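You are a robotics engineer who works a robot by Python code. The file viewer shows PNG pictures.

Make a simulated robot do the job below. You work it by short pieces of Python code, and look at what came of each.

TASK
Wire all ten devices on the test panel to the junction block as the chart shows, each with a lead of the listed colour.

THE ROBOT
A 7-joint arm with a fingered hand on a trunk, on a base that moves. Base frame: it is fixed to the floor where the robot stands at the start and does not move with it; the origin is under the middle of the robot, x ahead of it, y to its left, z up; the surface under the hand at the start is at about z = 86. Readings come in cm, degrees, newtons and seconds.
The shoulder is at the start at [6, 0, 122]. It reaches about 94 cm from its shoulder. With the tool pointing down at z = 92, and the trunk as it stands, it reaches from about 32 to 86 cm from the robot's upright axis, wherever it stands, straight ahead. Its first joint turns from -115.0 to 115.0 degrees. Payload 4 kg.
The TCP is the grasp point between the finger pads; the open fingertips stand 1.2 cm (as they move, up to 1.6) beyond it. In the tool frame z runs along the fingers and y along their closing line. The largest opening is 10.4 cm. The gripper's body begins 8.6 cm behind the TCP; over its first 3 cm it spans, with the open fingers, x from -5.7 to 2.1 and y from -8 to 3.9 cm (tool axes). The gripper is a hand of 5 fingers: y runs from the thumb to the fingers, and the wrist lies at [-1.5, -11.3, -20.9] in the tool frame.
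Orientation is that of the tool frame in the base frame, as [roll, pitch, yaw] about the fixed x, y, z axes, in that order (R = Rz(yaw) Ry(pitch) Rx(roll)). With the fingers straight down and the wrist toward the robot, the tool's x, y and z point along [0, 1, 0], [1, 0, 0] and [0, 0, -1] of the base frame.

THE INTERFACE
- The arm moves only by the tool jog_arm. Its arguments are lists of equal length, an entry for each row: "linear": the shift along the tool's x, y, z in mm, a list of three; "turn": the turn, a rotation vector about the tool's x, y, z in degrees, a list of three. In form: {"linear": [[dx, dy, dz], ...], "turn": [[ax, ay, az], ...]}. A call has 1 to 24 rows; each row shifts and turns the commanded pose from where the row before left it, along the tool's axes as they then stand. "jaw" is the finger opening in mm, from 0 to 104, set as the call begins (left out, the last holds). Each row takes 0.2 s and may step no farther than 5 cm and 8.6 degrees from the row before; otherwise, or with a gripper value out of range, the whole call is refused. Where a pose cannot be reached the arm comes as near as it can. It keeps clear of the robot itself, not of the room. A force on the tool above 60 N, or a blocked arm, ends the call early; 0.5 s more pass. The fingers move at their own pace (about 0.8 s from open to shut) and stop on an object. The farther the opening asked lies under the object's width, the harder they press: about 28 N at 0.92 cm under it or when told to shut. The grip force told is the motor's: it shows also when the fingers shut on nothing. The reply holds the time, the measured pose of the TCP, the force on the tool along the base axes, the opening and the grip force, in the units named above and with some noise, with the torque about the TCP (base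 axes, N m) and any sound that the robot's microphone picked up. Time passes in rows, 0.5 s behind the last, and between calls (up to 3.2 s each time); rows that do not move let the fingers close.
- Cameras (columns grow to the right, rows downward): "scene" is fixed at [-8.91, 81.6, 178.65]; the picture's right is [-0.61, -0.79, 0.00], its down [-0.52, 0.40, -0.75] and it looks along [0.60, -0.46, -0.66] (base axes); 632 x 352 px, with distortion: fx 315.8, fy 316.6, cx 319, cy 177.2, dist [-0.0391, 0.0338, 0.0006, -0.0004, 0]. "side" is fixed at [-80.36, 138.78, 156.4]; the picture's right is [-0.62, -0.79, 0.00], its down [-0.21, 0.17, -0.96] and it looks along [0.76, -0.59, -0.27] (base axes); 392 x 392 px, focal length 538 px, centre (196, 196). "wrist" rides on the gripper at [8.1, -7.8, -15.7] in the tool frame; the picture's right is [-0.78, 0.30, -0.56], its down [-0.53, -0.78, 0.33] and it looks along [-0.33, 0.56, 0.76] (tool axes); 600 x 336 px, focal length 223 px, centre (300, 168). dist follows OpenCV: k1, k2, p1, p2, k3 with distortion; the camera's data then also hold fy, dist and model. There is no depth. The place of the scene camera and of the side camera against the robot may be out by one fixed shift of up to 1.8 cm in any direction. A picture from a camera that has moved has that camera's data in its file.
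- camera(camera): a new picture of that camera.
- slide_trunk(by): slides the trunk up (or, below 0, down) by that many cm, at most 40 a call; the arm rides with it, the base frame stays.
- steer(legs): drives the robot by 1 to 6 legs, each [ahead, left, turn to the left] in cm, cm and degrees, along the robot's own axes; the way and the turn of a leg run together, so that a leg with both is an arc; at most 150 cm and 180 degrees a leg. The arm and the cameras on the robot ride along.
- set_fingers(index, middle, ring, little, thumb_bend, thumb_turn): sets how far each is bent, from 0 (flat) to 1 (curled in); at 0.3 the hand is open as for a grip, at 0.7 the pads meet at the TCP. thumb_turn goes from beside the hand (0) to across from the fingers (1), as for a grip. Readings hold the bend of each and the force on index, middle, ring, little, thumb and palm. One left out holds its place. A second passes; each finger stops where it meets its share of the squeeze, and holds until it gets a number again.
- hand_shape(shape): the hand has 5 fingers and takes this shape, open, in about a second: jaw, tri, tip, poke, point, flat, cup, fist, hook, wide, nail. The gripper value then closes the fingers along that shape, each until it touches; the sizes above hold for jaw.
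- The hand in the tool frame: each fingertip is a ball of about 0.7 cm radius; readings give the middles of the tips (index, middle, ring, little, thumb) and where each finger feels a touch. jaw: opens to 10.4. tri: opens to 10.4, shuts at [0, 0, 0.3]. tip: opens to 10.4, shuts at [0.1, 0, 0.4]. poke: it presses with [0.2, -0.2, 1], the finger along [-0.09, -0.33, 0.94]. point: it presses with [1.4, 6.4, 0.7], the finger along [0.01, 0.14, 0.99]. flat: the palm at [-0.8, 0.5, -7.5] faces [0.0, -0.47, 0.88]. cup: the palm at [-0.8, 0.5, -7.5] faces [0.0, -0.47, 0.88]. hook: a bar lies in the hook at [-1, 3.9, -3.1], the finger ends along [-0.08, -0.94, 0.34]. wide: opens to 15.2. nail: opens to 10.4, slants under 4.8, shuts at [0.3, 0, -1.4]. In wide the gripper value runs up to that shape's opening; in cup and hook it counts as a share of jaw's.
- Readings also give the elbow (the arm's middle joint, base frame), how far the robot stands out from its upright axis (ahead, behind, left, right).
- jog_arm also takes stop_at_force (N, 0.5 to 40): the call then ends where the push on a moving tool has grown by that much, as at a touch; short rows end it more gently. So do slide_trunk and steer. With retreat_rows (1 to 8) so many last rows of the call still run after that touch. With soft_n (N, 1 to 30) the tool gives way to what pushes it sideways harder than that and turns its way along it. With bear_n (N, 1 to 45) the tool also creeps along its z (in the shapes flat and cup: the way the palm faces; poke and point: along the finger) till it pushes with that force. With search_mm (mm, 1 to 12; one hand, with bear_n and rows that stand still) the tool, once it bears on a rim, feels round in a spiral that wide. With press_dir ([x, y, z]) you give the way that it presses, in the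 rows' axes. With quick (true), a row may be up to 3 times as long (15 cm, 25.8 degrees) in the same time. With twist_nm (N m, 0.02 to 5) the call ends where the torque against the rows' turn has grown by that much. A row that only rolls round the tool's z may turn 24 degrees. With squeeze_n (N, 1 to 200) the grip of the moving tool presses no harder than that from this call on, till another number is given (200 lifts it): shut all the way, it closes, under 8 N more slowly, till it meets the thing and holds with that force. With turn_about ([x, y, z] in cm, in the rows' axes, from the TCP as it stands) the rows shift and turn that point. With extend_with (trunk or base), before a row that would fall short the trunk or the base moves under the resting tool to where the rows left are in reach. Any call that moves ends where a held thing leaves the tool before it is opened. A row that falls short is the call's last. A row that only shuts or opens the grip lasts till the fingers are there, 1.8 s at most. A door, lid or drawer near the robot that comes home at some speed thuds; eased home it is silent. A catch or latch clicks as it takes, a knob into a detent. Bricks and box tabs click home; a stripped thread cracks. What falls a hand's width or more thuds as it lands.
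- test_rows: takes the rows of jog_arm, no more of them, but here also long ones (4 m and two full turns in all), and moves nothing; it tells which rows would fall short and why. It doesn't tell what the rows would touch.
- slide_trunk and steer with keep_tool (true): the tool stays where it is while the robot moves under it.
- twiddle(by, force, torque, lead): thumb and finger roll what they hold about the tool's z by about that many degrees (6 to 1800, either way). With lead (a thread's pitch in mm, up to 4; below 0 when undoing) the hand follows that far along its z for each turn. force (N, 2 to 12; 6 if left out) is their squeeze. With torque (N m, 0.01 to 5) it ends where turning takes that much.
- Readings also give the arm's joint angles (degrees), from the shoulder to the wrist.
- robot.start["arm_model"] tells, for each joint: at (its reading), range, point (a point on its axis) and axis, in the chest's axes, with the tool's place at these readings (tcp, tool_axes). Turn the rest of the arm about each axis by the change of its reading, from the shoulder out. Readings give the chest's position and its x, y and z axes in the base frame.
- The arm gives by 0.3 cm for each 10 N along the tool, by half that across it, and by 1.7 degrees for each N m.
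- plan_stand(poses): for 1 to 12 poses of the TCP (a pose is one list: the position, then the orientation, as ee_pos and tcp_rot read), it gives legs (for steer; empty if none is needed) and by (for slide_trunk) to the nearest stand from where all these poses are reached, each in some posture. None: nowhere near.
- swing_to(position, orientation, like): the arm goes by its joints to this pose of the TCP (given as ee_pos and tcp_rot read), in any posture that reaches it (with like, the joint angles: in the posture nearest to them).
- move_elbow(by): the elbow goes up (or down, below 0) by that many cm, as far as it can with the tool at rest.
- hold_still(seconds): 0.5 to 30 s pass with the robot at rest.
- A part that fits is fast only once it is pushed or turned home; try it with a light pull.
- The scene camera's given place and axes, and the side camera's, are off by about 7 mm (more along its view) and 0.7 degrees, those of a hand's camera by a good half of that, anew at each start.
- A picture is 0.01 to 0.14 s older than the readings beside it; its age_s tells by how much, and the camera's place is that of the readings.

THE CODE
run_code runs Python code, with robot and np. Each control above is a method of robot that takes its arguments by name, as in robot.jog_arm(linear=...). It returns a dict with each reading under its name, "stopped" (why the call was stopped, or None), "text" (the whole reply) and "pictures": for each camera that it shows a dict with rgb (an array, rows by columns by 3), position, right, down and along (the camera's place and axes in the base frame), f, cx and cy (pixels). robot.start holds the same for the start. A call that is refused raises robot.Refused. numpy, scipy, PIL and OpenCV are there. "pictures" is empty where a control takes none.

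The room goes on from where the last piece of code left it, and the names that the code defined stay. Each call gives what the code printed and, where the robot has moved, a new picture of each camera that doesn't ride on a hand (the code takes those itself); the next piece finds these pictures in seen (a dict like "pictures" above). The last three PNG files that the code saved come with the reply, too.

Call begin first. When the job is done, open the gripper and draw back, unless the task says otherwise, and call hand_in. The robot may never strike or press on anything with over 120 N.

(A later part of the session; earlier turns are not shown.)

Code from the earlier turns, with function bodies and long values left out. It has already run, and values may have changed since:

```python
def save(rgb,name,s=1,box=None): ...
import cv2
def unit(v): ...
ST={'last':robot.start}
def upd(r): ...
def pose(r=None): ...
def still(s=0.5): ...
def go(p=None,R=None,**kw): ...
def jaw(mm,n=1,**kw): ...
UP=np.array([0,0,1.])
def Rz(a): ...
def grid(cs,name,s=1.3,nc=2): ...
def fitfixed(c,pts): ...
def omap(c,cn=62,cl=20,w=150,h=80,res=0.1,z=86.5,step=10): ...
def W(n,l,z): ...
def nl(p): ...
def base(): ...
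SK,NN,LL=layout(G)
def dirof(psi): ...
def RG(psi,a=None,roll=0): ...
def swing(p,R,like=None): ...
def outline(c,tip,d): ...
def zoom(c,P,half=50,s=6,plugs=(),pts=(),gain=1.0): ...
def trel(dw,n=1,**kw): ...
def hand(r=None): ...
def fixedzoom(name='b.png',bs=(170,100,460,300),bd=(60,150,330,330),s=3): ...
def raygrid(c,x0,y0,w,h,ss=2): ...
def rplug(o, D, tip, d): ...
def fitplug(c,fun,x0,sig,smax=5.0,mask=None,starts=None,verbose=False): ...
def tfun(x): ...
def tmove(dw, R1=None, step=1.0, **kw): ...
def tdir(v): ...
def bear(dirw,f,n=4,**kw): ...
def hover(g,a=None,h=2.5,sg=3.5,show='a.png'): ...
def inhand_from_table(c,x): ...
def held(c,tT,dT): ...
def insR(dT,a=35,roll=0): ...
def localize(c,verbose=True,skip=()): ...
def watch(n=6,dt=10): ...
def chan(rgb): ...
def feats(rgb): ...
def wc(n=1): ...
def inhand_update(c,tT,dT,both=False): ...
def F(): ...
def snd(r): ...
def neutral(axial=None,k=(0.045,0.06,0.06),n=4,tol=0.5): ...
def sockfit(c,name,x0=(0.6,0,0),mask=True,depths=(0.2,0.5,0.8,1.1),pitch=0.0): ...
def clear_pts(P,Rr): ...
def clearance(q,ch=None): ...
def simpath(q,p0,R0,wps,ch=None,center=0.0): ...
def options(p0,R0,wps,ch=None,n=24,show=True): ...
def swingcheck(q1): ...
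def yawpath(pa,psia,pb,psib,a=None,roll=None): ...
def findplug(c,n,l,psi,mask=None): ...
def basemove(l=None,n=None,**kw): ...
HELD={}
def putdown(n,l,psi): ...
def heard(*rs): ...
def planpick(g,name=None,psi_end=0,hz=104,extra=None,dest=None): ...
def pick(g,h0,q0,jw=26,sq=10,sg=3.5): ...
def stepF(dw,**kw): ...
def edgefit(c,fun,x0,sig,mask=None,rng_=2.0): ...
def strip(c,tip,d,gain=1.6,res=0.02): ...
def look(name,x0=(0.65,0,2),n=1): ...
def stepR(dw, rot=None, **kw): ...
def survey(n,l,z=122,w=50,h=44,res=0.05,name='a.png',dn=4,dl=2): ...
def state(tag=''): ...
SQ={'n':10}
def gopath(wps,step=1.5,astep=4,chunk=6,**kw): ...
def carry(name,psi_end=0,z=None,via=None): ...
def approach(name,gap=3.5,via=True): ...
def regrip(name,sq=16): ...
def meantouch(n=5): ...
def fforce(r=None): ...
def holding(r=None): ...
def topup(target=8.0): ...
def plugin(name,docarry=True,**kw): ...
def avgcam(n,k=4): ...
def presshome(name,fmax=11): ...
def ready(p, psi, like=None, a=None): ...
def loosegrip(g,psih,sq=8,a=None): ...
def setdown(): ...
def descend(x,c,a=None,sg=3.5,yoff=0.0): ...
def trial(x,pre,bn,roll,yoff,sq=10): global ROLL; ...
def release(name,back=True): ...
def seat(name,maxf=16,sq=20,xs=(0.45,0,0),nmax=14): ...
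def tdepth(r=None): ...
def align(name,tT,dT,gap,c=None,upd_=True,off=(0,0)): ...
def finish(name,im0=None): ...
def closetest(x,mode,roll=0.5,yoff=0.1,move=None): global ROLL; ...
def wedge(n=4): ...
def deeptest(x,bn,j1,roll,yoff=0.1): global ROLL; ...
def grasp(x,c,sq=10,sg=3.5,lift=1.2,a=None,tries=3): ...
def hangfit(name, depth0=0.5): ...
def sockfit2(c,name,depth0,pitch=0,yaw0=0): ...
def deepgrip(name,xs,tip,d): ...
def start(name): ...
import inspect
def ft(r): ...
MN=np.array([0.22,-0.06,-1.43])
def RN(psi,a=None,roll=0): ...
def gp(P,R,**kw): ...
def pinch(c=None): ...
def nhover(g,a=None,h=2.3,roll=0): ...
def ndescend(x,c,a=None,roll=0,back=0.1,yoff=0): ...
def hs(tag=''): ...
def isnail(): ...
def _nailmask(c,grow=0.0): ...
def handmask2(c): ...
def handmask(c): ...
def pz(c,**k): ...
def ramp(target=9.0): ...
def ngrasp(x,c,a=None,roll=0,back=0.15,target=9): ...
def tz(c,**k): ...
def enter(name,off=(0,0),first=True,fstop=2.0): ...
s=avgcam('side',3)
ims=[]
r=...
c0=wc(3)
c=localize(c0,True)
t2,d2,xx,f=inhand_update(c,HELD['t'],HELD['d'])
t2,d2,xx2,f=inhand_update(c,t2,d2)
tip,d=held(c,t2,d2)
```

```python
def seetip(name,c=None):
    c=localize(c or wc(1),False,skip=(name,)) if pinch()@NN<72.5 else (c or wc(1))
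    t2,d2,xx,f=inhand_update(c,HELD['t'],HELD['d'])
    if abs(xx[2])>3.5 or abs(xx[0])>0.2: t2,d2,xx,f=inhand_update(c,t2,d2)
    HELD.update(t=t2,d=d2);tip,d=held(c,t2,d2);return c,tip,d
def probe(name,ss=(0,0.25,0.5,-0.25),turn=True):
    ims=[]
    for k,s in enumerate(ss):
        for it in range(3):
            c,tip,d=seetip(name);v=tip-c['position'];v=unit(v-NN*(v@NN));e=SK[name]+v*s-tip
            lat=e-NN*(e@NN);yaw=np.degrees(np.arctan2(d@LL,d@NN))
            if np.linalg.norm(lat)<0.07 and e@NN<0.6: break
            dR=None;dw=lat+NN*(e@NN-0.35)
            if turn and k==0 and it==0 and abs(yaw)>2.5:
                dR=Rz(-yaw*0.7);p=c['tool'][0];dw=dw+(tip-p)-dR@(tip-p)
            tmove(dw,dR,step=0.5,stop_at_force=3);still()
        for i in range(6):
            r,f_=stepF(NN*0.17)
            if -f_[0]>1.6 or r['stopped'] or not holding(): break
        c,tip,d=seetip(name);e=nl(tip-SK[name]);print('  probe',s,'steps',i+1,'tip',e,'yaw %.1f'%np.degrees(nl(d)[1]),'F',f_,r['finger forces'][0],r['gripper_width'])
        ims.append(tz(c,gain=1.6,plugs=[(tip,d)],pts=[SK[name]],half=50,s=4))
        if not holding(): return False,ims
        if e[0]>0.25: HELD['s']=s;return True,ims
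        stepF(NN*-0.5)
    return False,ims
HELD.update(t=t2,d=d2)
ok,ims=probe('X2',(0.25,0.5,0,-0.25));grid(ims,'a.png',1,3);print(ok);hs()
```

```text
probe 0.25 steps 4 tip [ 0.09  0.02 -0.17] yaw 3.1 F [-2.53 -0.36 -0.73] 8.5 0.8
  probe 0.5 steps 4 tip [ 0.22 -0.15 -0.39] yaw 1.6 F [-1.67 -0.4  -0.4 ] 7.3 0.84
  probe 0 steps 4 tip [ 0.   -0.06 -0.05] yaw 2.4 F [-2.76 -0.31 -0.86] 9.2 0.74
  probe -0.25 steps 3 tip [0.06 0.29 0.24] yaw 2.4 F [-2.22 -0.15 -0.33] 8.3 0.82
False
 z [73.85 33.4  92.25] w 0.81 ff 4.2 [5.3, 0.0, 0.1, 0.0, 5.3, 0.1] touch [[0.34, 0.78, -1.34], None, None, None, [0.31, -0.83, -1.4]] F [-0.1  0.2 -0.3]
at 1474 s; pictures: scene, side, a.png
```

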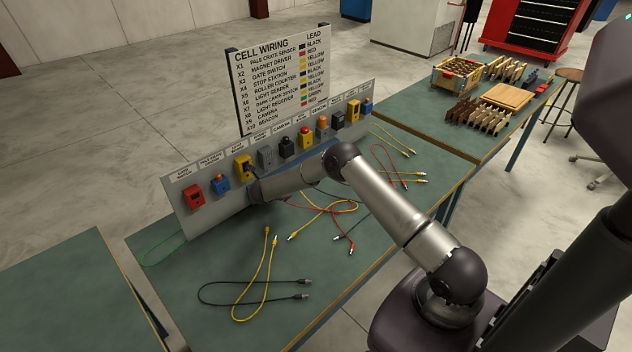

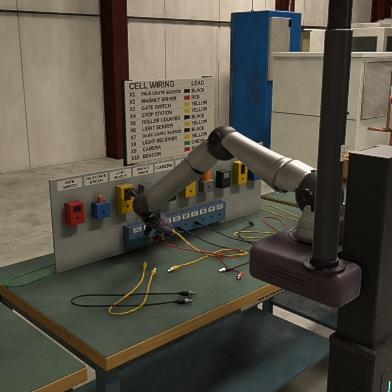

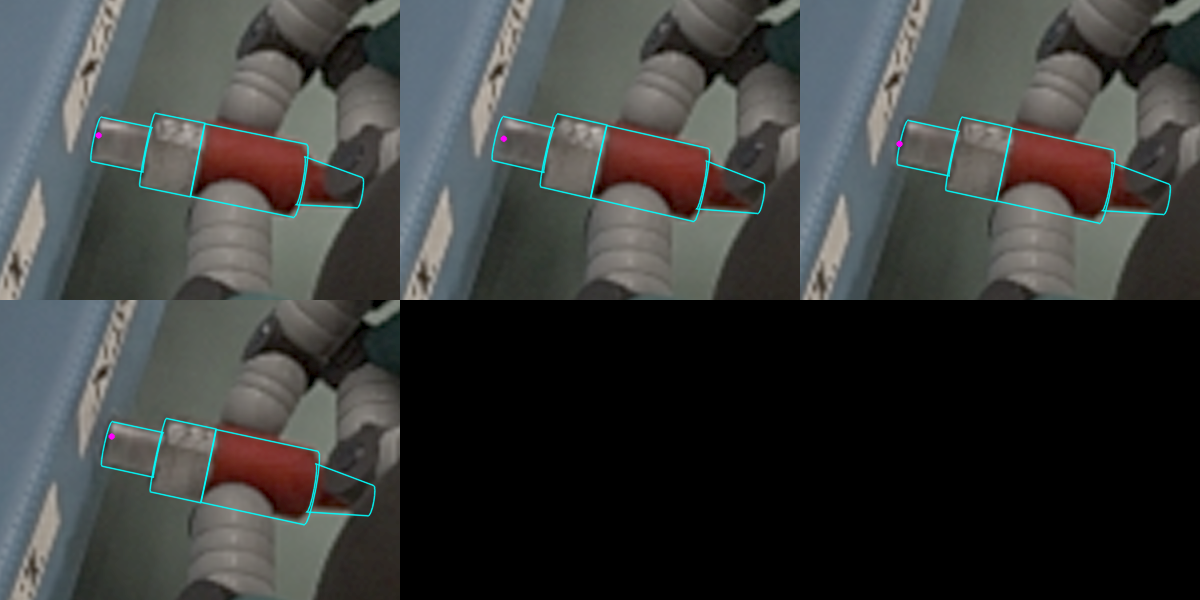

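```python
ok,ims=probe('X2',(0.55,),turn=False)
for i in range(5):
    f_=nl(np.array(ST['last']['mean force']))
    c,tip,d=seetip('X2');pm=nl(pinch(c)-SK['X2'])
    r,f_=stepF(NN*(0.12 if -f_[0]<3.5 else 0.0)+UP*0.1+LL*0.04);c,tip,d=seetip('X2')
    print('pinch',nl(pinch(c)-SK['X2']),'tip',nl(tip-SK['X2']),'yaw %.1f'%np.degrees(nl(d)[1]),'F',f_,r['finger forces'][0],r['gripper_width'],heard(r))
    ims.append(tz(c,gain=1.6,plugs=[(tip,d)],pts=[SK['X2']],half=50,s=4))
    if not holding() or abs(f_[2])>2.5: break
grid(ims,'a.png',1,3)
```

```text
probe 0.55 steps 4 tip [ 0.25 -0.17 -0.27] yaw 1.0 F [-1.65 -0.17 -0.43] 5.4 0.85
pinch [-2.6  -0.2  -0.16] tip [ 0.31 -0.   -0.27] yaw 1.7 F [-2.36 -0.89 -0.59] 8.2 0.84 
pinch [-2.58 -0.32 -0.17] tip [ 0.35 -0.06 -0.28] yaw 3.3 F [-3.88 -1.99 -0.76] 9.7 0.79 
pinch [-2.7  -0.14  0.  ] tip [ 0.26  0.12 -0.1 ] yaw 3.3 F [-2.08 -2.02 -1.18] 9.5 0.77 
pinch [-2.6  -0.2  -0.11] tip [ 0.36  0.08 -0.22] yaw 3.7 F [-4.54 -2.3  -1.29] 9.7 0.78 
pinch [-2.51 -0.27  0.04] tip [ 0.47  0.   -0.07] yaw 3.4 F [-4.   -2.18 -1.28] 9.9 0.78
at 1487 s; pictures: scene, side, a.png
```

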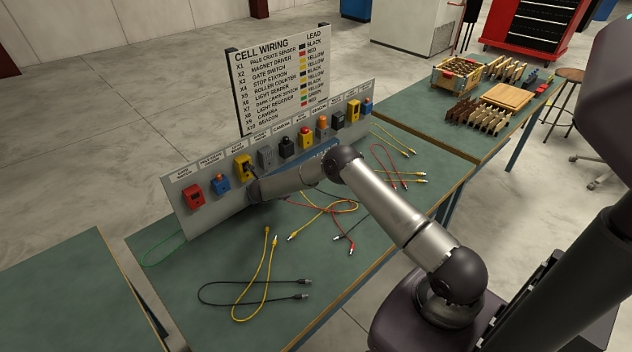

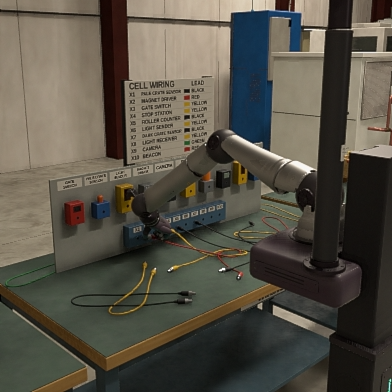

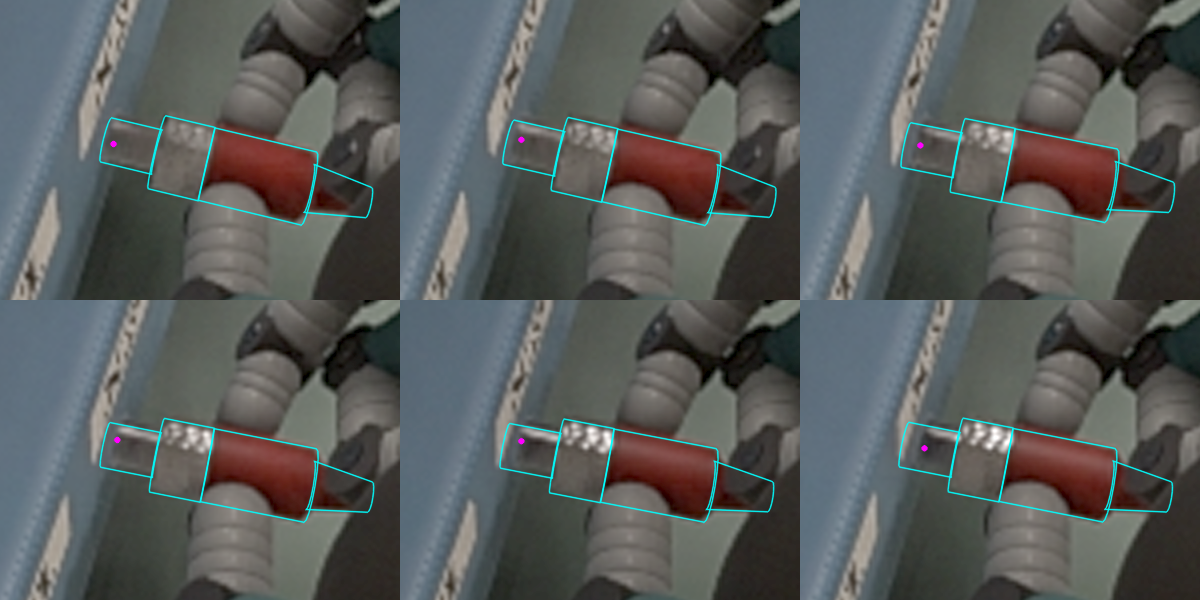

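```python
ims=[]
for i in range(5):
    f_=nl(np.array(ST['last']['mean force']))
    r,f_=stepF(NN*(0.12 if -f_[0]<5.5 else 0.0)+LL*np.clip(f_[1]*0.05,-0.1,0.1)+UP*np.clip((f_[2]+0.3)*0.03,-0.1,0.1));c,tip,d=seetip('X2')
    p,R=c['tool']
    print('pinch',nl(pinch(c)-SK['X2']),'tip',nl(tip-SK['X2']),'yaw %.1f'%np.degrees(nl(d)[1]),'F',f_,'T',nl(np.array(r['ft_torque'])),r['finger forces'][0],r['gripper_width'],heard(r),'cam',nl(c['position']))
    ims.append(tz(c,gain=1.6,pts=[SK['X2']],half=50,s=4))
    if not holding() or abs(f_[2])>2.5: break
grid(ims,'a.png',1,3)
```

```text
pinch [-2.38 -0.19  0.21] tip [0.62 0.12 0.1 ] yaw 4.1 F [-4.35 -2.11 -0.87] T [ 0.04 -0.03 -0.03] 9.7 0.78  cam [ 75.43  40.86 108.08]
pinch [-2.33 -0.42  0.21] tip [ 0.59 -0.01  0.11] yaw 6.1 F [-6.36 -1.16 -0.94] T [ 0.01 -0.06  0.02] 9.8 0.78  cam [ 75.43  40.64 108.08]
pinch [-2.33 -0.44  0.19] tip [ 0.59 -0.04  0.09] yaw 5.8 F [-6.35 -0.54 -0.76] T [ 0.   -0.06 -0.01] 9.8 0.78  cam [ 75.41  40.63 108.06]
pinch [-2.34 -0.45  0.17] tip [ 0.59 -0.05  0.07] yaw 5.8 F [-4.58 -0.23 -0.4 ] T [ 0.02 -0.04  0.  ] 9.7 0.78  cam [ 75.39  40.61 108.04]
pinch [-2.28 -0.2   0.04] tip [ 0.59  0.19 -0.07] yaw 5.7 F [-7.81 -0.26 -0.52] T [ 0.02 -0.09  0.02] 10.0 0.78  cam [ 75.51  40.84 107.92]
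at 1491 s; pictures: scene, side, a.png
```

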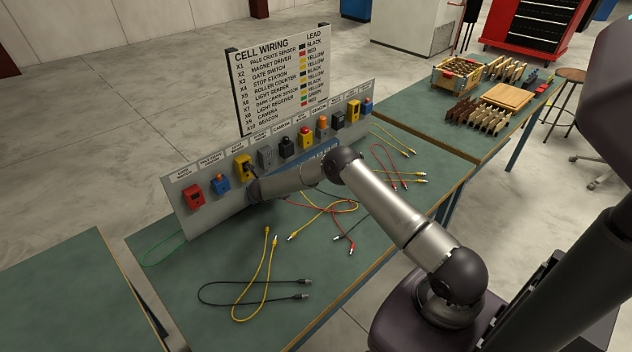

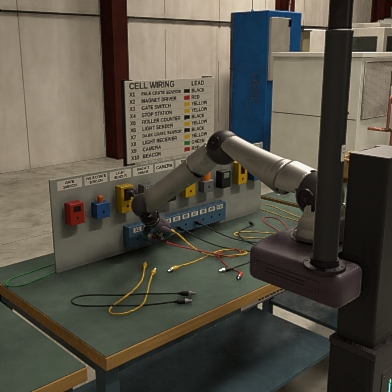

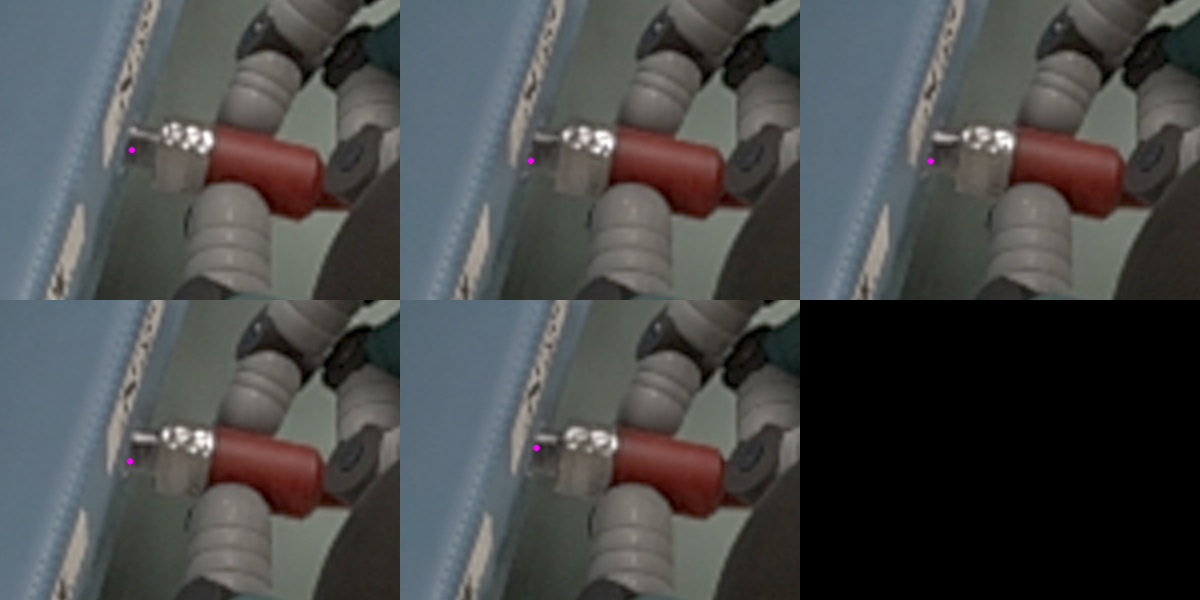

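```python
trel(NN*-0.15);jaw(22,3);tmove(UP*3.2-NN*2.0,step=0.8,stop_at_force=4)
upd(robot.hand_shape(shape='tip'));jaw(24,4)
xs,tip,d,ims=hangfit('X2',0.6);save(np.hstack(ims),'a.png')
```

```text
hang: views [0.53 0.02 3.47] [ 0.55 -0.03  4.76] pitch 4.2 yaw 5.2 -> [0.59 0.06 6.25]
at 1506 s; pictures: scene, side, a.png
```

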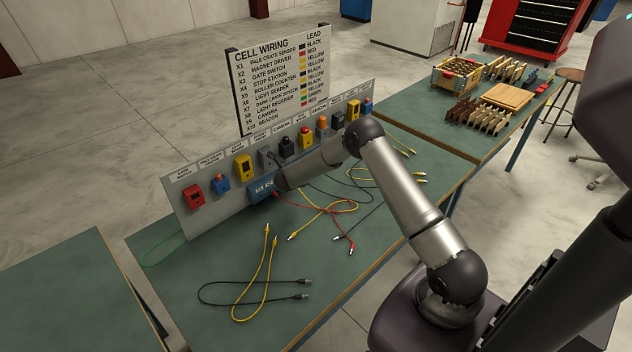

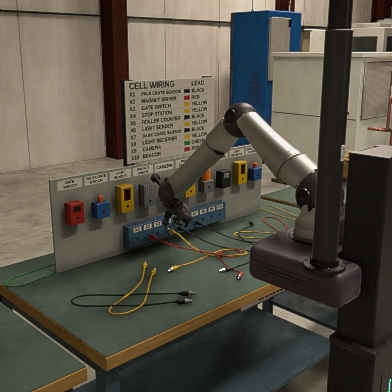

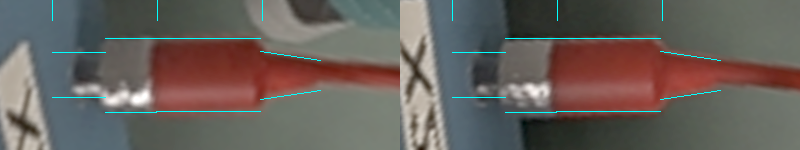

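```python
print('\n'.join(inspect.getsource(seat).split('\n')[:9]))
ok=deepgrip('X2',xs,tip,d);hs()
c,xs2,fun,pm=look('X2',(0.6,0,1));print(xs2,pm,F());save(strip(c,*fun(xs2)),'a.png')
```

```text
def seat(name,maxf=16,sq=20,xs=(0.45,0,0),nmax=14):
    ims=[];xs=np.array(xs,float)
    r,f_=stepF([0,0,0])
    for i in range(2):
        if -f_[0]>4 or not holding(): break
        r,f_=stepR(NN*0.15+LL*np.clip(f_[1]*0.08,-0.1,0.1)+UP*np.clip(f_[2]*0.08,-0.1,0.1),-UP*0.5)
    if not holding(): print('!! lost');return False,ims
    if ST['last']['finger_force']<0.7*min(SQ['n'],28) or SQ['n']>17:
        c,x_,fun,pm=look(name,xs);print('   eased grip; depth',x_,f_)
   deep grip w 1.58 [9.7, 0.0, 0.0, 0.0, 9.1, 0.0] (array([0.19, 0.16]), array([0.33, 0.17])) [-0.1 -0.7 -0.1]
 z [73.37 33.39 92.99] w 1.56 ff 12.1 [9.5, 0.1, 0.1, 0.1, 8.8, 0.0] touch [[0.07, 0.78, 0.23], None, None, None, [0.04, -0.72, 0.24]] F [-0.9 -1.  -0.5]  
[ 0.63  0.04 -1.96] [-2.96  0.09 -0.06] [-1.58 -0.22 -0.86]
at 1517 s; pictures: scene, side, a.png
```

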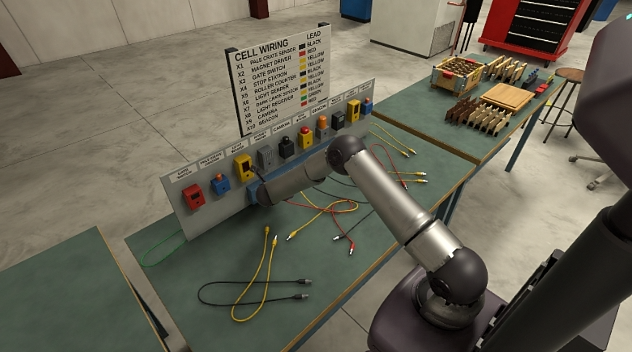

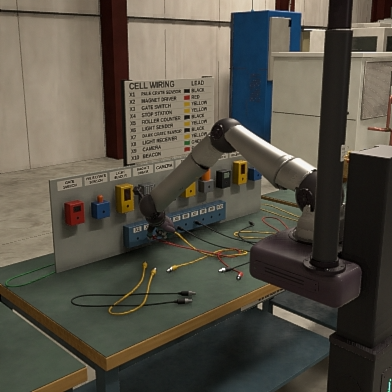

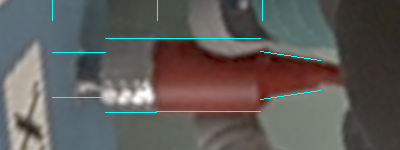

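```python
ok,st=seat('X2',xs=xs2)
if st: grid(st,'b.png',0.75,5)
if ok: save(release('X2'),'a.png')
print(ok);state()
```

```text
seen [ 0.58  0.08 -0.29] pinch [-2.79 -0.03 -0.16] | push 0.24 [-9.66 -0.45 -0.29] 17.7  
   seen [0.64 0.12 0.61] pinch [-2.69 -0.03 -0.17] | push 0.24 [-12.26  -0.66   0.13] 17.8  
   seen [0.72 0.15 0.61] pinch [-2.59  0.02 -0.13] | push 0.24 [-10.55  -0.41  -0.52] 17.7 snap 
   seen [1.12 0.11 0.61] pinch [-2.22  0.03 -0.09] | push 0.2 [-12.8    0.42  -0.2 ] 17.7  
 released; depth fit [1.12 0.01 0.39]   
True
 tcp [72.02 33.32 94.86] q [  5.  68.  21.  70.  90. -57. -10.] clear 22.7 4.5 w 2.36 ff 0.0 [0.0, 0.0, 0.0, 0.0, 0.0, 0.0]
at 1531 s; pictures: scene, side, b.png, a.png
```

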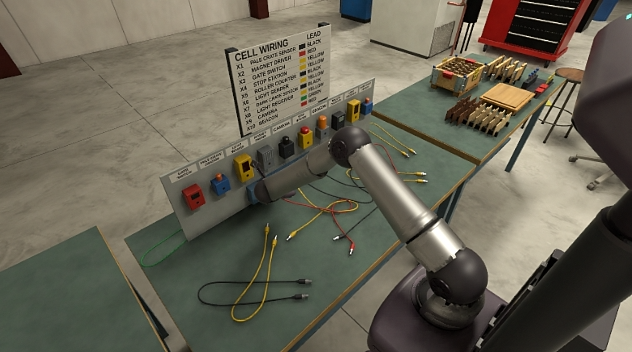

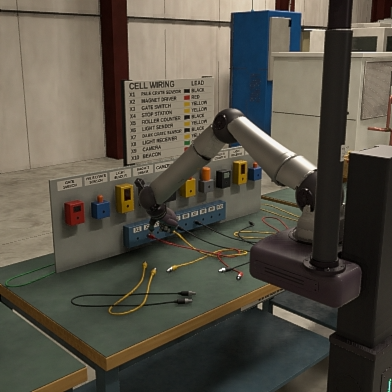

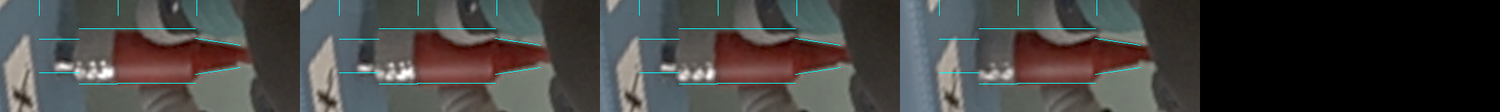

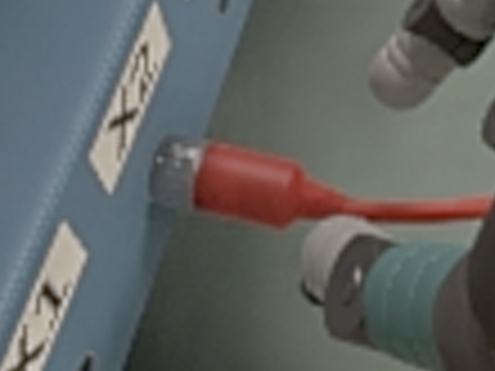

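```python
def shape(s):
    if ST['last'].get('shape')!=s: upd(robot.hand_shape(shape=s))
def npick(g,h0=None,q0=None,a=None,roll=0,jw=23,target=8):
    if q0 is not None:
        a_,h,zmin,nmax=swingcheck(q0)
        if min(a_,h)<6 or zmin<97: print('!! swing too close',a_,h,zmin);return None
        swing(h0,RG(g[2]),q0)
    shape('nail');jaw(jw,2)
    gp(W(g[0],g[1],95)-dirof(g[2])*1.5,RN(g[2],a,roll),step=2);state('over')
    x,c,im=nhover(g,a=a,roll=roll)
    if np.hypot(x[0]-g[0],x[1]-g[1])>1.2 or abs(x[2]-g[2])>15: print('!! plug not where expected');save(im,'a.png');return None
    im2=ngrasp(x,c,a=a,roll=roll,target=target)
    if im2 is None: save(im,'a.png');return None
    save(np.hstack([im,im2]),'a.png');return holding()
def topup(target=8.0):
    if isnail():
        if not holding(): print('!! nothing held');return False
        return True
    return _topup_tip(target)
if '_topup_tip' not in globals():
    exec('''def _topup_tip(target=8.0):
    for k in range(2):
        f=fforce()
        if not holding(): print('!! nothing held');return False
        if target*0.72<f<target*1.4 or (f<target and SQ['n']>=199): return True
        new=min(SQ['n'],28)*target/f;SQ['n']=200 if new>30 else max(new,9)
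        jaw(0,2,squeeze_n=float(SQ['n']))
    return holding()''')
def inh(c):
    t2,d2,xx,f=inhand_update(c,HELD['t'],HELD['d'])
    if abs(xx[2])>3.5 or abs(xx[0])>0.2: t2,d2,xx,f=inhand_update(c,t2,d2)
    HELD.update(t=t2,d=d2);return t2,d2
def nfront(name,gap=2.6,roll=0):
    # plug in front of the socket, localized; the estimate of the tool pose goes to DR
    Ri=insR(HELD['d'],30,roll);gopath([(SK[name]-NN*(gap+0.6)-Ri@HELD['t'],Ri)],step=1.0)
    if not holding(): return None
    jaw(0,3,squeeze_n=10);SQ['n']=10
    for it in range(2):
        still();c=localize(wc(2),it==1);t,d=inh(c);p,R=c['tool'];tip,dw_=p+R@t,R@d
        yaw=np.degrees(np.arctan2(dw_@LL,dw_@NN));print('  front: tip',nl(tip-SK[name]),'yaw %.1f'%yaw,'F',nl(np.array(ST['last']['mean force'])).round(1),ST['last']['finger forces'][0])
        if it==0:
            dR=Rz(-yaw*0.8);tmove(SK[name]-NN*gap-dR@R@t-p,dR,step=0.5,stop_at_force=3)
    DR.update(p=p.copy(),R=R.copy(),cam=c['position']-p)
    return zoom(c,tip,50,4,plugs=[(tip,dw_)],pts=[SK[name]],gain=1.6)
DR={}
def dstep(dw,**kw):
    r,f_=stepF(dw,**kw);DR['p']=DR['p']+dw;return r,f_
def dtip(): return DR['p']+DR['R']@HELD['t']
def nprobe(name,ss=(0.1,0.4,-0.2,0.7,1.0)):
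    ims=[];v=dtip()-(DR['p']+DR['cam']);v=unit(v-NN*(v@NN))
    for s in ss:
        for it in range(3):
            dw=SK[name]+v*s-NN*0.35-dtip()
            if it and np.linalg.norm(dw)<0.07: break
            n=int(np.ceil(np.linalg.norm(dw)/0.6));trel(dw,n);DR['p']=DR['p']+dw;still();c=wc(1);inh(c)
        f0=nl(np.array(ST['last']['mean force']))
        for i in range(6):
            r,f_=dstep(NN*0.17)
            if f0[0]-f_[0]>1.7 or r['stopped'] or not holding(): break
        c=wc(1);t,d=inh(c);e=nl(dtip()-SK[name]);e[0]+=0.02*f_[0]
        print('  probe',s,'steps',i+1,'tip',e,'yaw %.1f'%np.degrees(nl(DR['R']@d)[1]),'F',f_,r['finger forces'][0],r['gripper_width'])
        ims.append(tz(c,gain=1.6,half=50,s=4))
        if not holding(): return False,ims
        if e[0]>0.2: HELD['s']=s;return True,ims
        dstep(NN*-0.5)
    return False,ims
def nfeed(name,fmax=6.0,n=8):
    ims=[];f_=nl(np.array(ST['last']['mean force']))
    for i in range(n):
        pm=nl(DR['p']+DR['R']@MN-SK[name]);up=np.clip(0.08-pm[2],-0.1,0.1)*(1 if abs(f_[2]+0.4)<1.2 else 0)+np.clip((f_[2]+0.4)*0.03,-0.1,0.1)
        r,f_=dstep(NN*(0.13 if -f_[0]<fmax-1 else 0.0)+LL*np.clip(f_[1]*0.05,-0.1,0.1)+UP*up)
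        c=wc(1);t,d=inh(c);e=nl(dtip()-SK[name]);e[0]+=0.02*f_[0]
        print('  feed: pinch',pm,'tip',e,'yaw %.1f'%np.degrees(nl(DR['R']@d)[1]),'F',f_,r['finger forces'][0],r['gripper_width'],heard(r))
        if not holding() or abs(f_[2])>3.5 or (e[0]>0.52 and -f_[0]>3.5) or -f_[0]>fmax+1.5: break
    HELD['depth']=e[0]
    return e[0]>0.42 and holding(),[tz(c,gain=1.6,half=50,s=4)]
def handover(name,jw=21):
    f_=nl(np.array(ST['last']['mean force']));trel(NN*min(f_[0]+2,0)*0.04);jaw(jw,3);r=tmove(UP*3.2-NN*2.0,step=0.8,stop_at_force=4)
    shape('tip');jaw(24,4)
    return hangfit(name,0.6)
def drive(name,xs,tip,d):
    if not deepgrip(name,xs,tip,d): print('!! deep grip failed');return False,[]
    c,xs2,fun,pm=look(name,(xs[0],0,1))
    ok,st=seat(name,xs=xs2)
    if st: grid(st,'b.png',0.75,5)
    return ok,([cv2.resize(release(name),(400,300))] if ok else [])
go(W(64,36,97),RG(-10),step=2)
g=(58.5,46.5,-47)
print(npick(g))
```

```text
over tcp [57.84 47.2  93.93] q [-10.  73.  29.  60. 121. -94.  16.] clear 23.1 8.7 w 2.29 ff 0.0 [0.0, 0.0, 0.0, 0.0, 0.1, 0.0]  
plug [ 58.37  46.31 -47.53] 0.421
touch [58.55 46.21 86.93] stopped in row 7: th [0.1, 0.1, 0.1, 0.0, 0.0, 0.1] None
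  bear z [58.54 46.18 86.92] w 2.3 ff 0.1 [0.0, 0.0, 0.1, 0.0, 0.0, 0.0] touch None F [ 0.3 -0.4  2.5]  
  shut z [58.36 46.19 86.84] w 0.93 ff 5.2 [5.9, 0.0, 0.0, 0.0, 7.2, 0.1] touch [[0.31, 0.58, -1.29], None, None, None, [0.3, -0.87, -1.39]] F [1.3 1.7 2.6]  
  lift z [58.42 46.17 87.57] w 0.77 ff 8.2 [8.4, 0.0, 0.1, 0.0, 8.0, 0.0] touch [[0.33, 0.66, -1.26], None, None, None, [0.2, -0.93, -1.31]] F [ 0.   0.1 -0. ]  
  in hand [ 3.14 -0.44  0.37] [ 0.86 -0.07  0.5 ] [ 0.12 -0.28 -4.61] [ 0.03 -0.02  0.  ]
True
at 1551 s; pictures: scene, side, a.png
```

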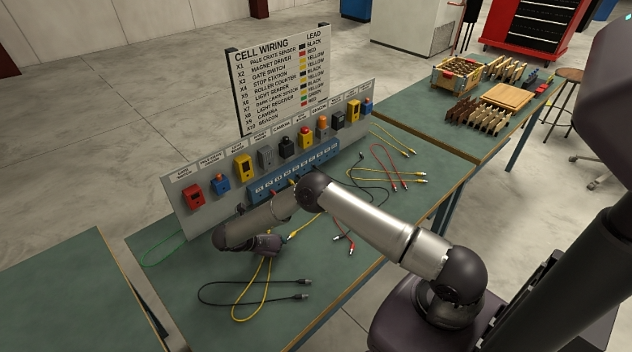

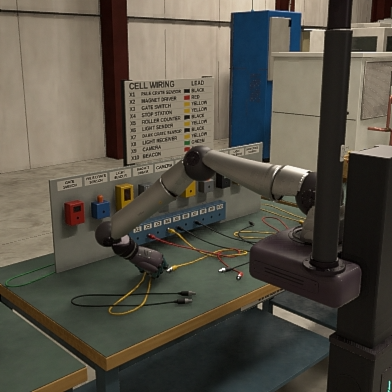

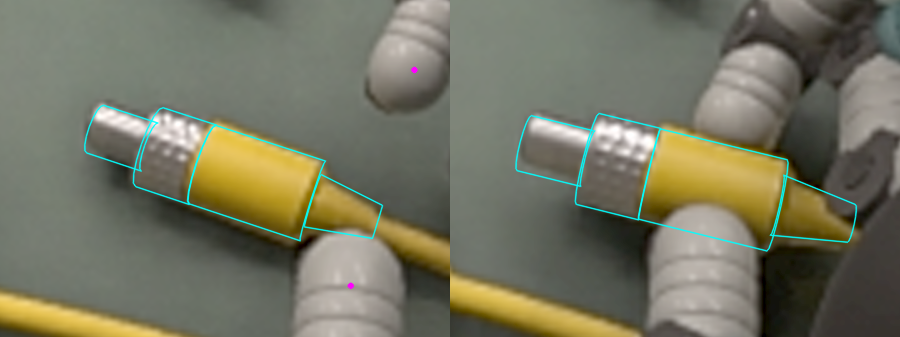

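```python
def ncarry(wps):
    for P,psi in wps:
        ok=gopath([(W(*P)-RN(psi)@MN,RN(psi))]);hs(' carry')
        if not ok: return False
    return True
if ncarry([((58.5,46,94),-47),((65,35,95),-20),((69.5,29,94),0)]):
    im0=nfront('X3')
    ok,ims=nprobe('X3');ims=[im0]+ims
    if ok:
        ok,i2=nfeed('X3');ims+=i2
    grid(ims,'a.png',1,3);print(ok)
```

```text
carry z [58.46 46.03 94.02] w 0.77 ff 8.6 [8.4, 0.0, 0.0, 0.0, 8.1, 0.0] touch [[0.35, 0.63, -1.28], None, None, None, [0.26, -0.93, -1.21]] F [0.2 0.2 0.5]  
 carry z [65.05 35.17 95.01] w 0.7 ff 8.5 [8.1, 0.0, 0.0, 0.1, 8.1, 0.0] touch [[0.32, 0.55, -1.39], None, None, None, [0.27, -0.9, -1.32]] F [-0.3  0.1 -0.7]  
 carry z [69.49 28.99 94.16] w 0.69 ff 8.2 [8.2, 0.0, 0.0, 0.0, 7.7, 0.0] touch [[0.36, 0.61, -1.14], None, None, None, [0.17, -0.87, -1.22]] F [1.6 1.5 0.3]  
  front: tip [-3.3  -0.17 -0.12] yaw -3.2 F [0.2 0.3 0.1] 10.1
 loc [('X1', 0.9), ('X3', 0.92), ('magnet', 0.86), ('X6', 0.95)] shift [-0.    0.1   0.05] res 0.8
  front: tip [-2.52 -0.01  0.02] yaw -1.5 F [ 0.1  0.4 -0.2] 10.3
  probe 0.1 steps 5 tip [ 0.34  0.11 -0.09] yaw -0.4 F [-3.84 -0.23 -0.32] 10.1 0.64
  feed: pinch [-2.92 -0.21  0.  ] tip [ 0.41  0.09 -0.01] yaw -0.4 F [-5.2  -0.28 -0.12] 10.4 0.64 
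  feed: pinch [-2.79 -0.22  0.08] tip [ 0.41  0.1  -0.01] yaw 0.3 F [-5.07 -0.02 -0.35] 10.3 0.64 
  feed: pinch [-2.79 -0.23  0.09] tip [ 0.4   0.09 -0.01] yaw -0.2 F [-5.3  -0.69 -0.56] 10.3 0.64 
  feed: pinch [-2.79 -0.24  0.08] tip [ 0.39  0.08 -0.02] yaw 0.1 F [-5.18 -0.09 -0.13] 10.3 0.64 
  feed: pinch [-2.79 -0.27  0.08] tip [ 0.4   0.04 -0.01] yaw -0.6 F [-4.52 -0.33 -0.67] 10.3 0.64 
  feed: pinch [-2.79 -0.27  0.09] tip [ 0.49  0.03 -0.02] yaw -0.3 F [-5.52 -0.22  0.54] 10.4 0.64 
  feed: pinch [-2.66 -0.29  0.07] tip [0.48 0.04 0.01] yaw -0.3 F [-6.02 -0.23  0.07] 10.3 0.64 
  feed: pinch [-2.66 -0.3   0.11] tip [ 0.49 -0.   -0.  ] yaw -0.6 F [-5.78  0.46  0.35] 10.1 0.64 
True
at 1577 s; pictures: scene, side, a.png
```

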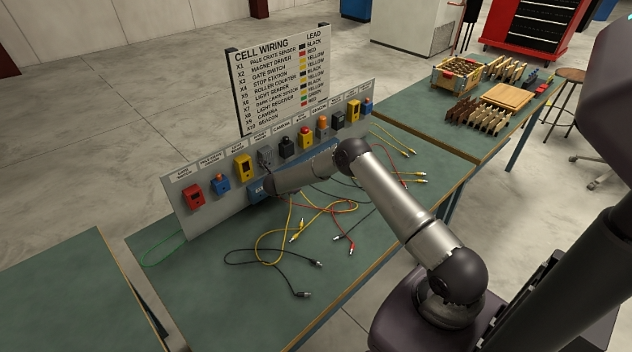

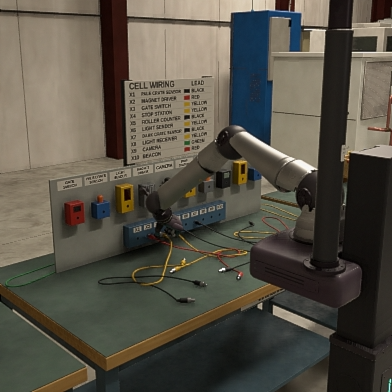

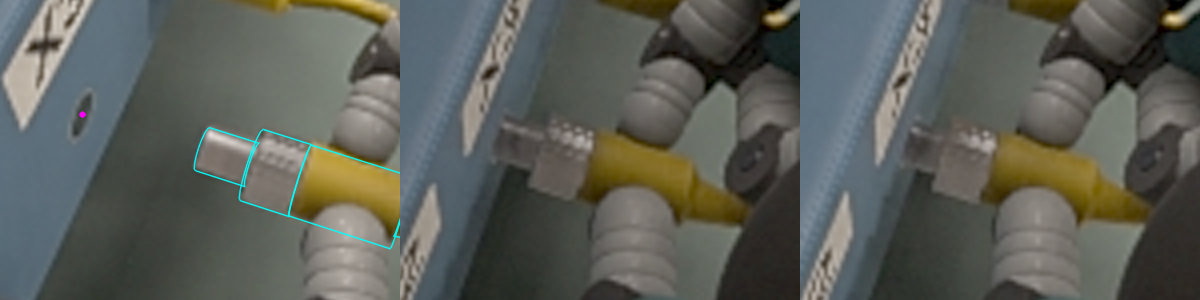

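```python
ok,i2=nfeed('X3',fmax=8,n=2)
xs,tip,d,ims=handover('X3');save(np.hstack(ims),'a.png')
```

```text
feed: pinch [-2.66 -0.31  0.09] tip [0.56 0.04 0.01] yaw -0.3 F [-8.1  -0.01  0.08] 10.4 0.64 
   hang: views [ 0.35  0.03 -5.14] [ 0.36  0.01 -2.96] pitch 6.7 yaw -2.7 -> [ 0.47  0.06 -2.11]
at 1591 s; pictures: scene, side, a.png
```

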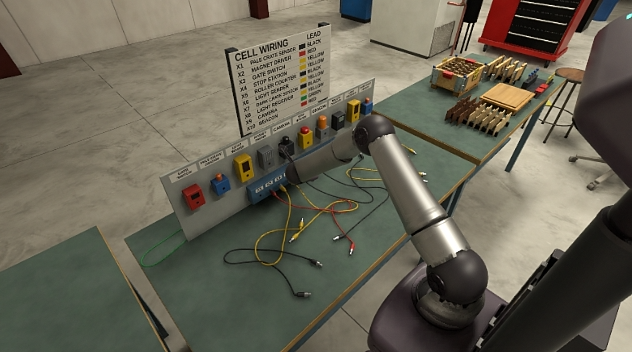

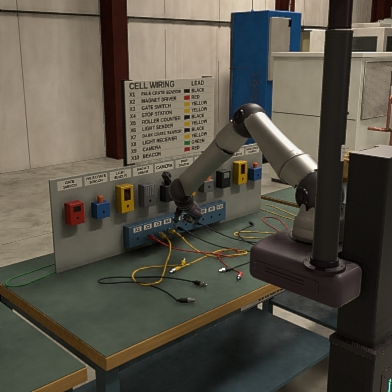

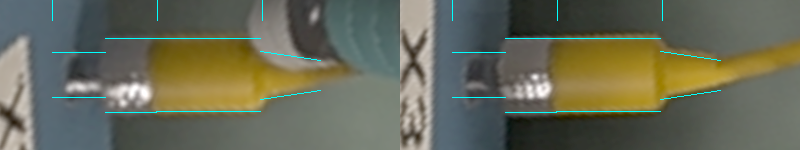

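```python
ok,ims=drive('X3',xs,tip,d)
if ims: save(ims[0],'a.png')
print(ok);state()
```

```text
deep grip w 1.55 [9.5, 0.1, 0.0, 0.0, 9.5, 0.0] (array([0.03, 0.  ]), array([0.2 , 0.15])) [-0.6  -0.18 -0.35]
   seen [0.58 0.07 1.51] pinch [-2.88 -0.1  -0.42] | push 0.24 [-7.35 -0.2  -0.58] 17.9  
   seen [ 0.58  0.05 -0.29] pinch [-2.82 -0.01 -0.41] | push 0.24 [-10.68   0.14  -1.1 ] 17.7  
   seen [ 0.74  0.07 -0.67] pinch [-2.63 -0.01 -0.47] | push 0.24 [-13.41   0.14  -0.61] 18.2  
   seen [ 0.77  0.03 -1.96] pinch [-2.54 -0.02 -0.55] | push 0.24 [-11.98   0.23  -0.05] 18.0 snap 
   seen [ 1.16  0.   -1.44] pinch [-2.19 -0.07 -0.58] | push 0.2 [-14.24  -0.58  -0.68] 18.0  
 released; depth fit [ 1.   -0.05 -2.19]   
True
 tcp [72.02 28.88 94.43] q [ 10.  68.  22.  71.  86. -53. -11.] clear 23.1 4.7 w 2.26 ff 0.0 [0.0, 0.1, 0.1, 0.0, 0.1, 0.0]
at 1618 s; pictures: scene, side, b.png, a.png
```

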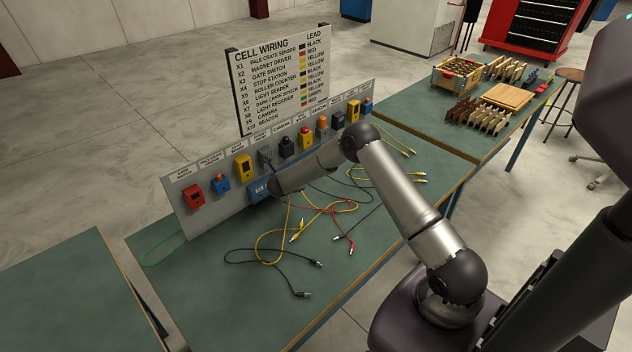

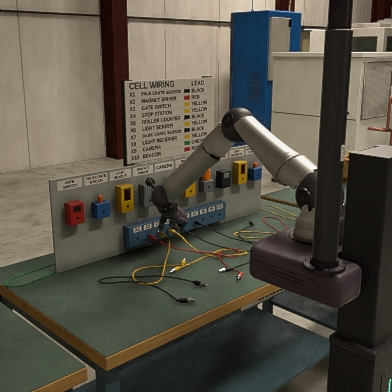

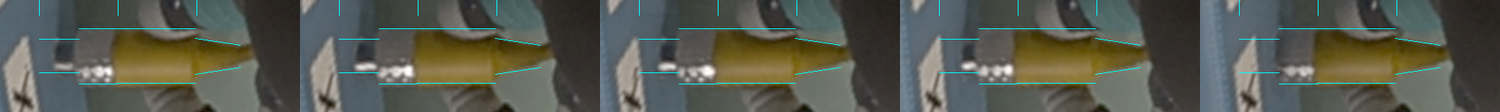

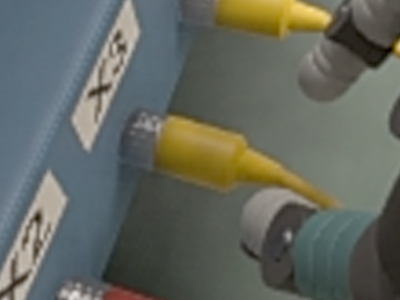

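```python
c=survey(44,38,z=124,w=60,h=52,res=0.055,dn=10,dl=6)
save(c['rgb'],'b.png',1.6)
```

```text
survey tcp [ 47.04  35.39 104.83] q [ 41.  27.  42. 123. 118. -29. -26.] clear 45.6 18.2 w 2.26 ff 0.0 [0.0, 0.0, 0.0, 0.0, 0.0, 0.0]
at 1622 s; pictures: scene, side, a.png, b.png
```

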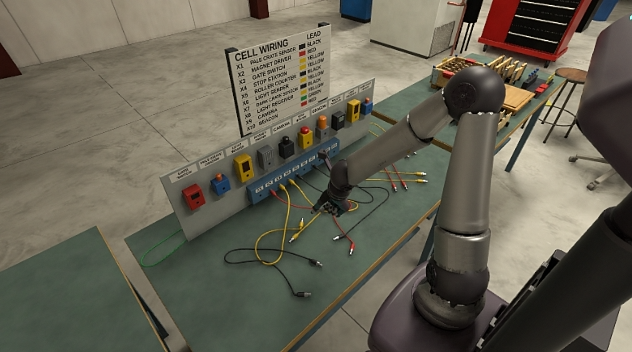

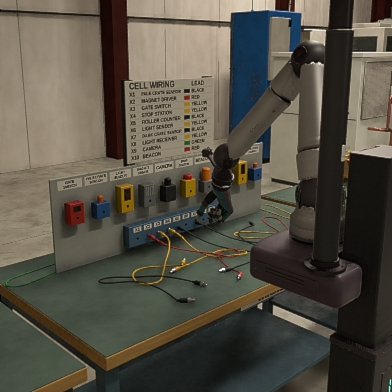

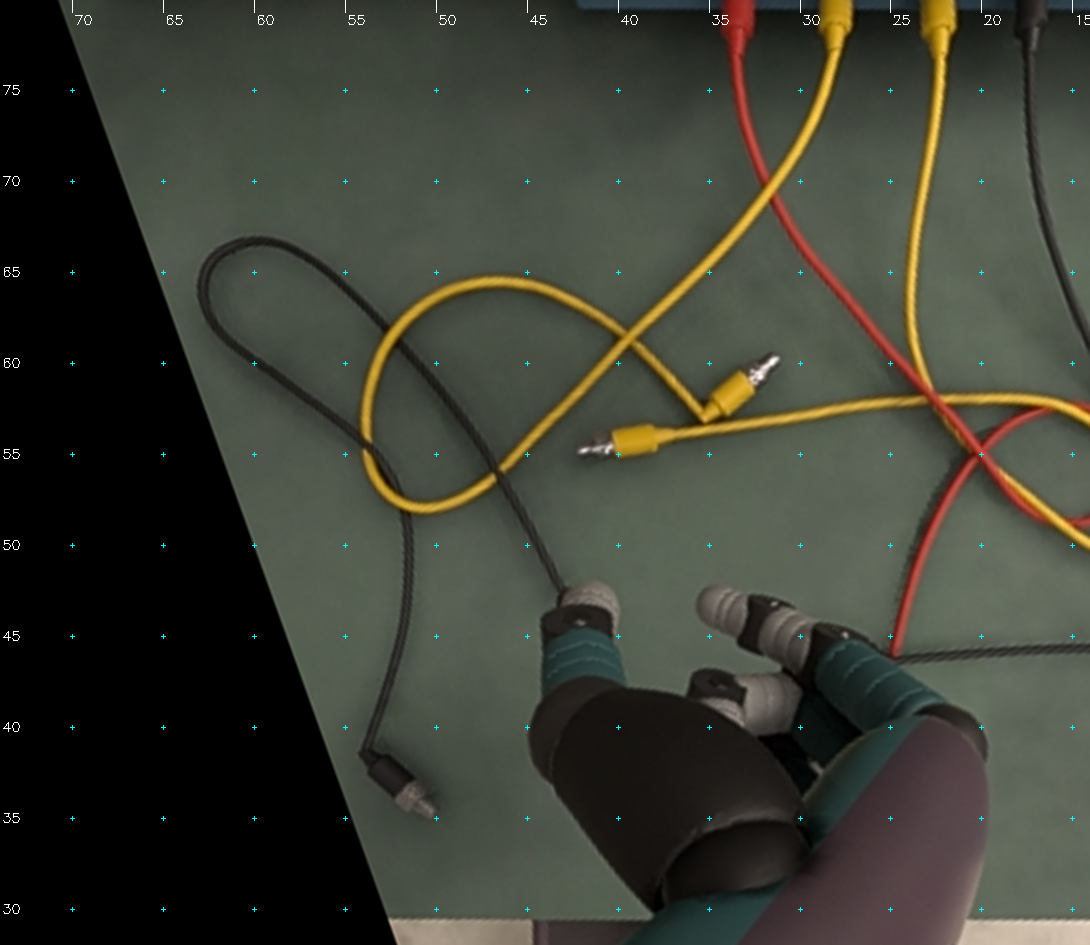

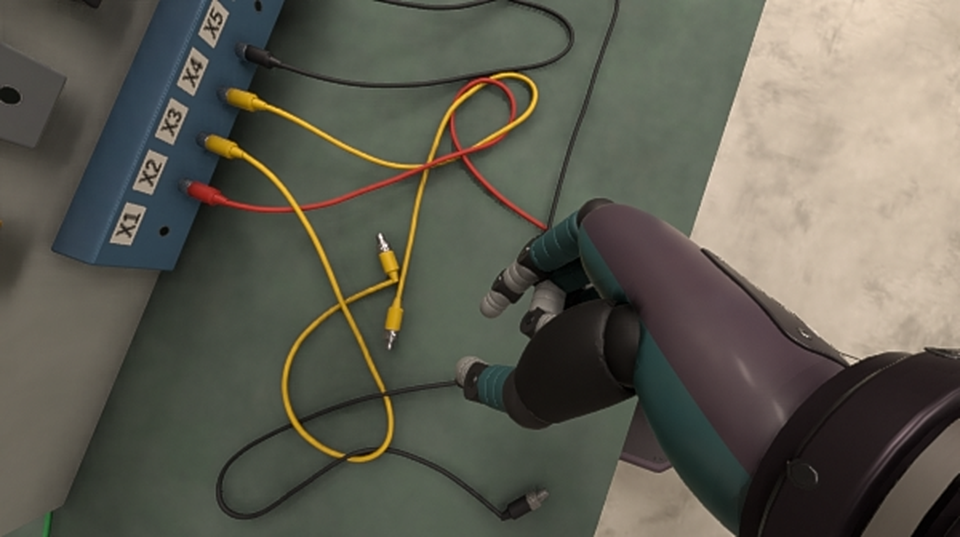

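```python
c=survey(36,30,z=118,w=36,h=30,res=0.04,dn=6,dl=13)
x1,f=findplug(c,44,41,-135);print(x1,f)
for g in((x1[0],x1[1],x1[2]),(37.3,52.5,-135)):
    print(g);h0,op=planpick(g,'X1')
```

```text
survey tcp [37.81 28.24 98.9 ] q [ 45.  27.  26. 136.  75. -12.   3.] clear 42.5 12.3 w 2.26 ff 0.0 [0.1, 0.0, 0.0, 0.0, 0.0, 0.1]  
[  43.07   41.2  -167.77] 0.11522984350355699
(np.float64(43.0734390804667), np.float64(41.19934887112519), np.float64(-167.76825558639993))
   [ -14.   58.  -33.   76. -134. -104.   62.] -> [ -36.   87.  -58.   59. -164.  -33.  -57.] {'margin': 0.0, 'err': 0.0, 'arm': 18.88, 'hand': 1.21, 'elbow': 123.34, 'trav': 199.12, 'score': 13.55}
   [  43.   87.   84.   76.  141. -100.  124.] -> [  9.  81.  42.  59.  73. -67. -16.] {'margin': 0.0, 'err': 0.03, 'arm': 16.39, 'hand': 1.21, 'elbow': 114.65, 'trav': 177.5, 'score': -11.61}
   [  11.   54.    8.   76.   21.   92. -101.] -> [  -1.   75.   19.   60.  -88.   55. -172.] {'margin': 0.0, 'err': 0.39, 'arm': 18.46, 'hand': 1.21, 'elbow': 130.69, 'trav': 177.71, 'score': -169.45}
   [ 33.  64.  48.  76.  -7.  90. -80.] -> [   1.   75.   22.   60.  -90.   57. -172.] {'margin': 0.0, 'err': 0.39, 'arm': 17.87, 'hand': 1.21, 'elbow': 126.1, 'trav': 171.85, 'score': -174.51}
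 swing [27.5 10.3 98.9 66.3]
(37.3, 52.5, -135)
   [ -40.   58.  -39.   80. -140. -105.   49.] -> [ -36.   87.  -58.   59. -164.  -33.  -57.] {'margin': 0.0, 'err': 0.0, 'arm': 21.84, 'hand': 1.21, 'elbow': 123.34, 'trav': 179.31, 'score': 14.16}
   [  22.   83.   79.   80.  143. -103.  115.] -> [ 11.  83.  48.  59.  68. -70. -17.] {'margin': 0.0, 'err': 0.01, 'arm': 17.27, 'hand': 1.21, 'elbow': 116.84, 'trav': 167.18, 'score': 3.03}
   [  -3.   54.   22.   80.    5.   92. -101.] -> [  -1.   75.   19.   60.  -88.   55. -172.] {'margin': 0.0, 'err': 0.39, 'arm': 20.24, 'hand': 1.21, 'elbow': 130.94, 'trav': 155.71, 'score': -168.45}
   [ 14.  65.  54.  80. -16.  94. -83.] -> [   1.   75.   23.   60.  -91.   57. -172.] {'margin': 0.0, 'err': 0.39, 'arm': 20.17, 'hand': 1.21, 'elbow': 125.54, 'trav': 160.98, 'score': -174.88}
 swing [31.6 11.  98.9 64.7]
at 1624 s; pictures: scene, side, a.png
```

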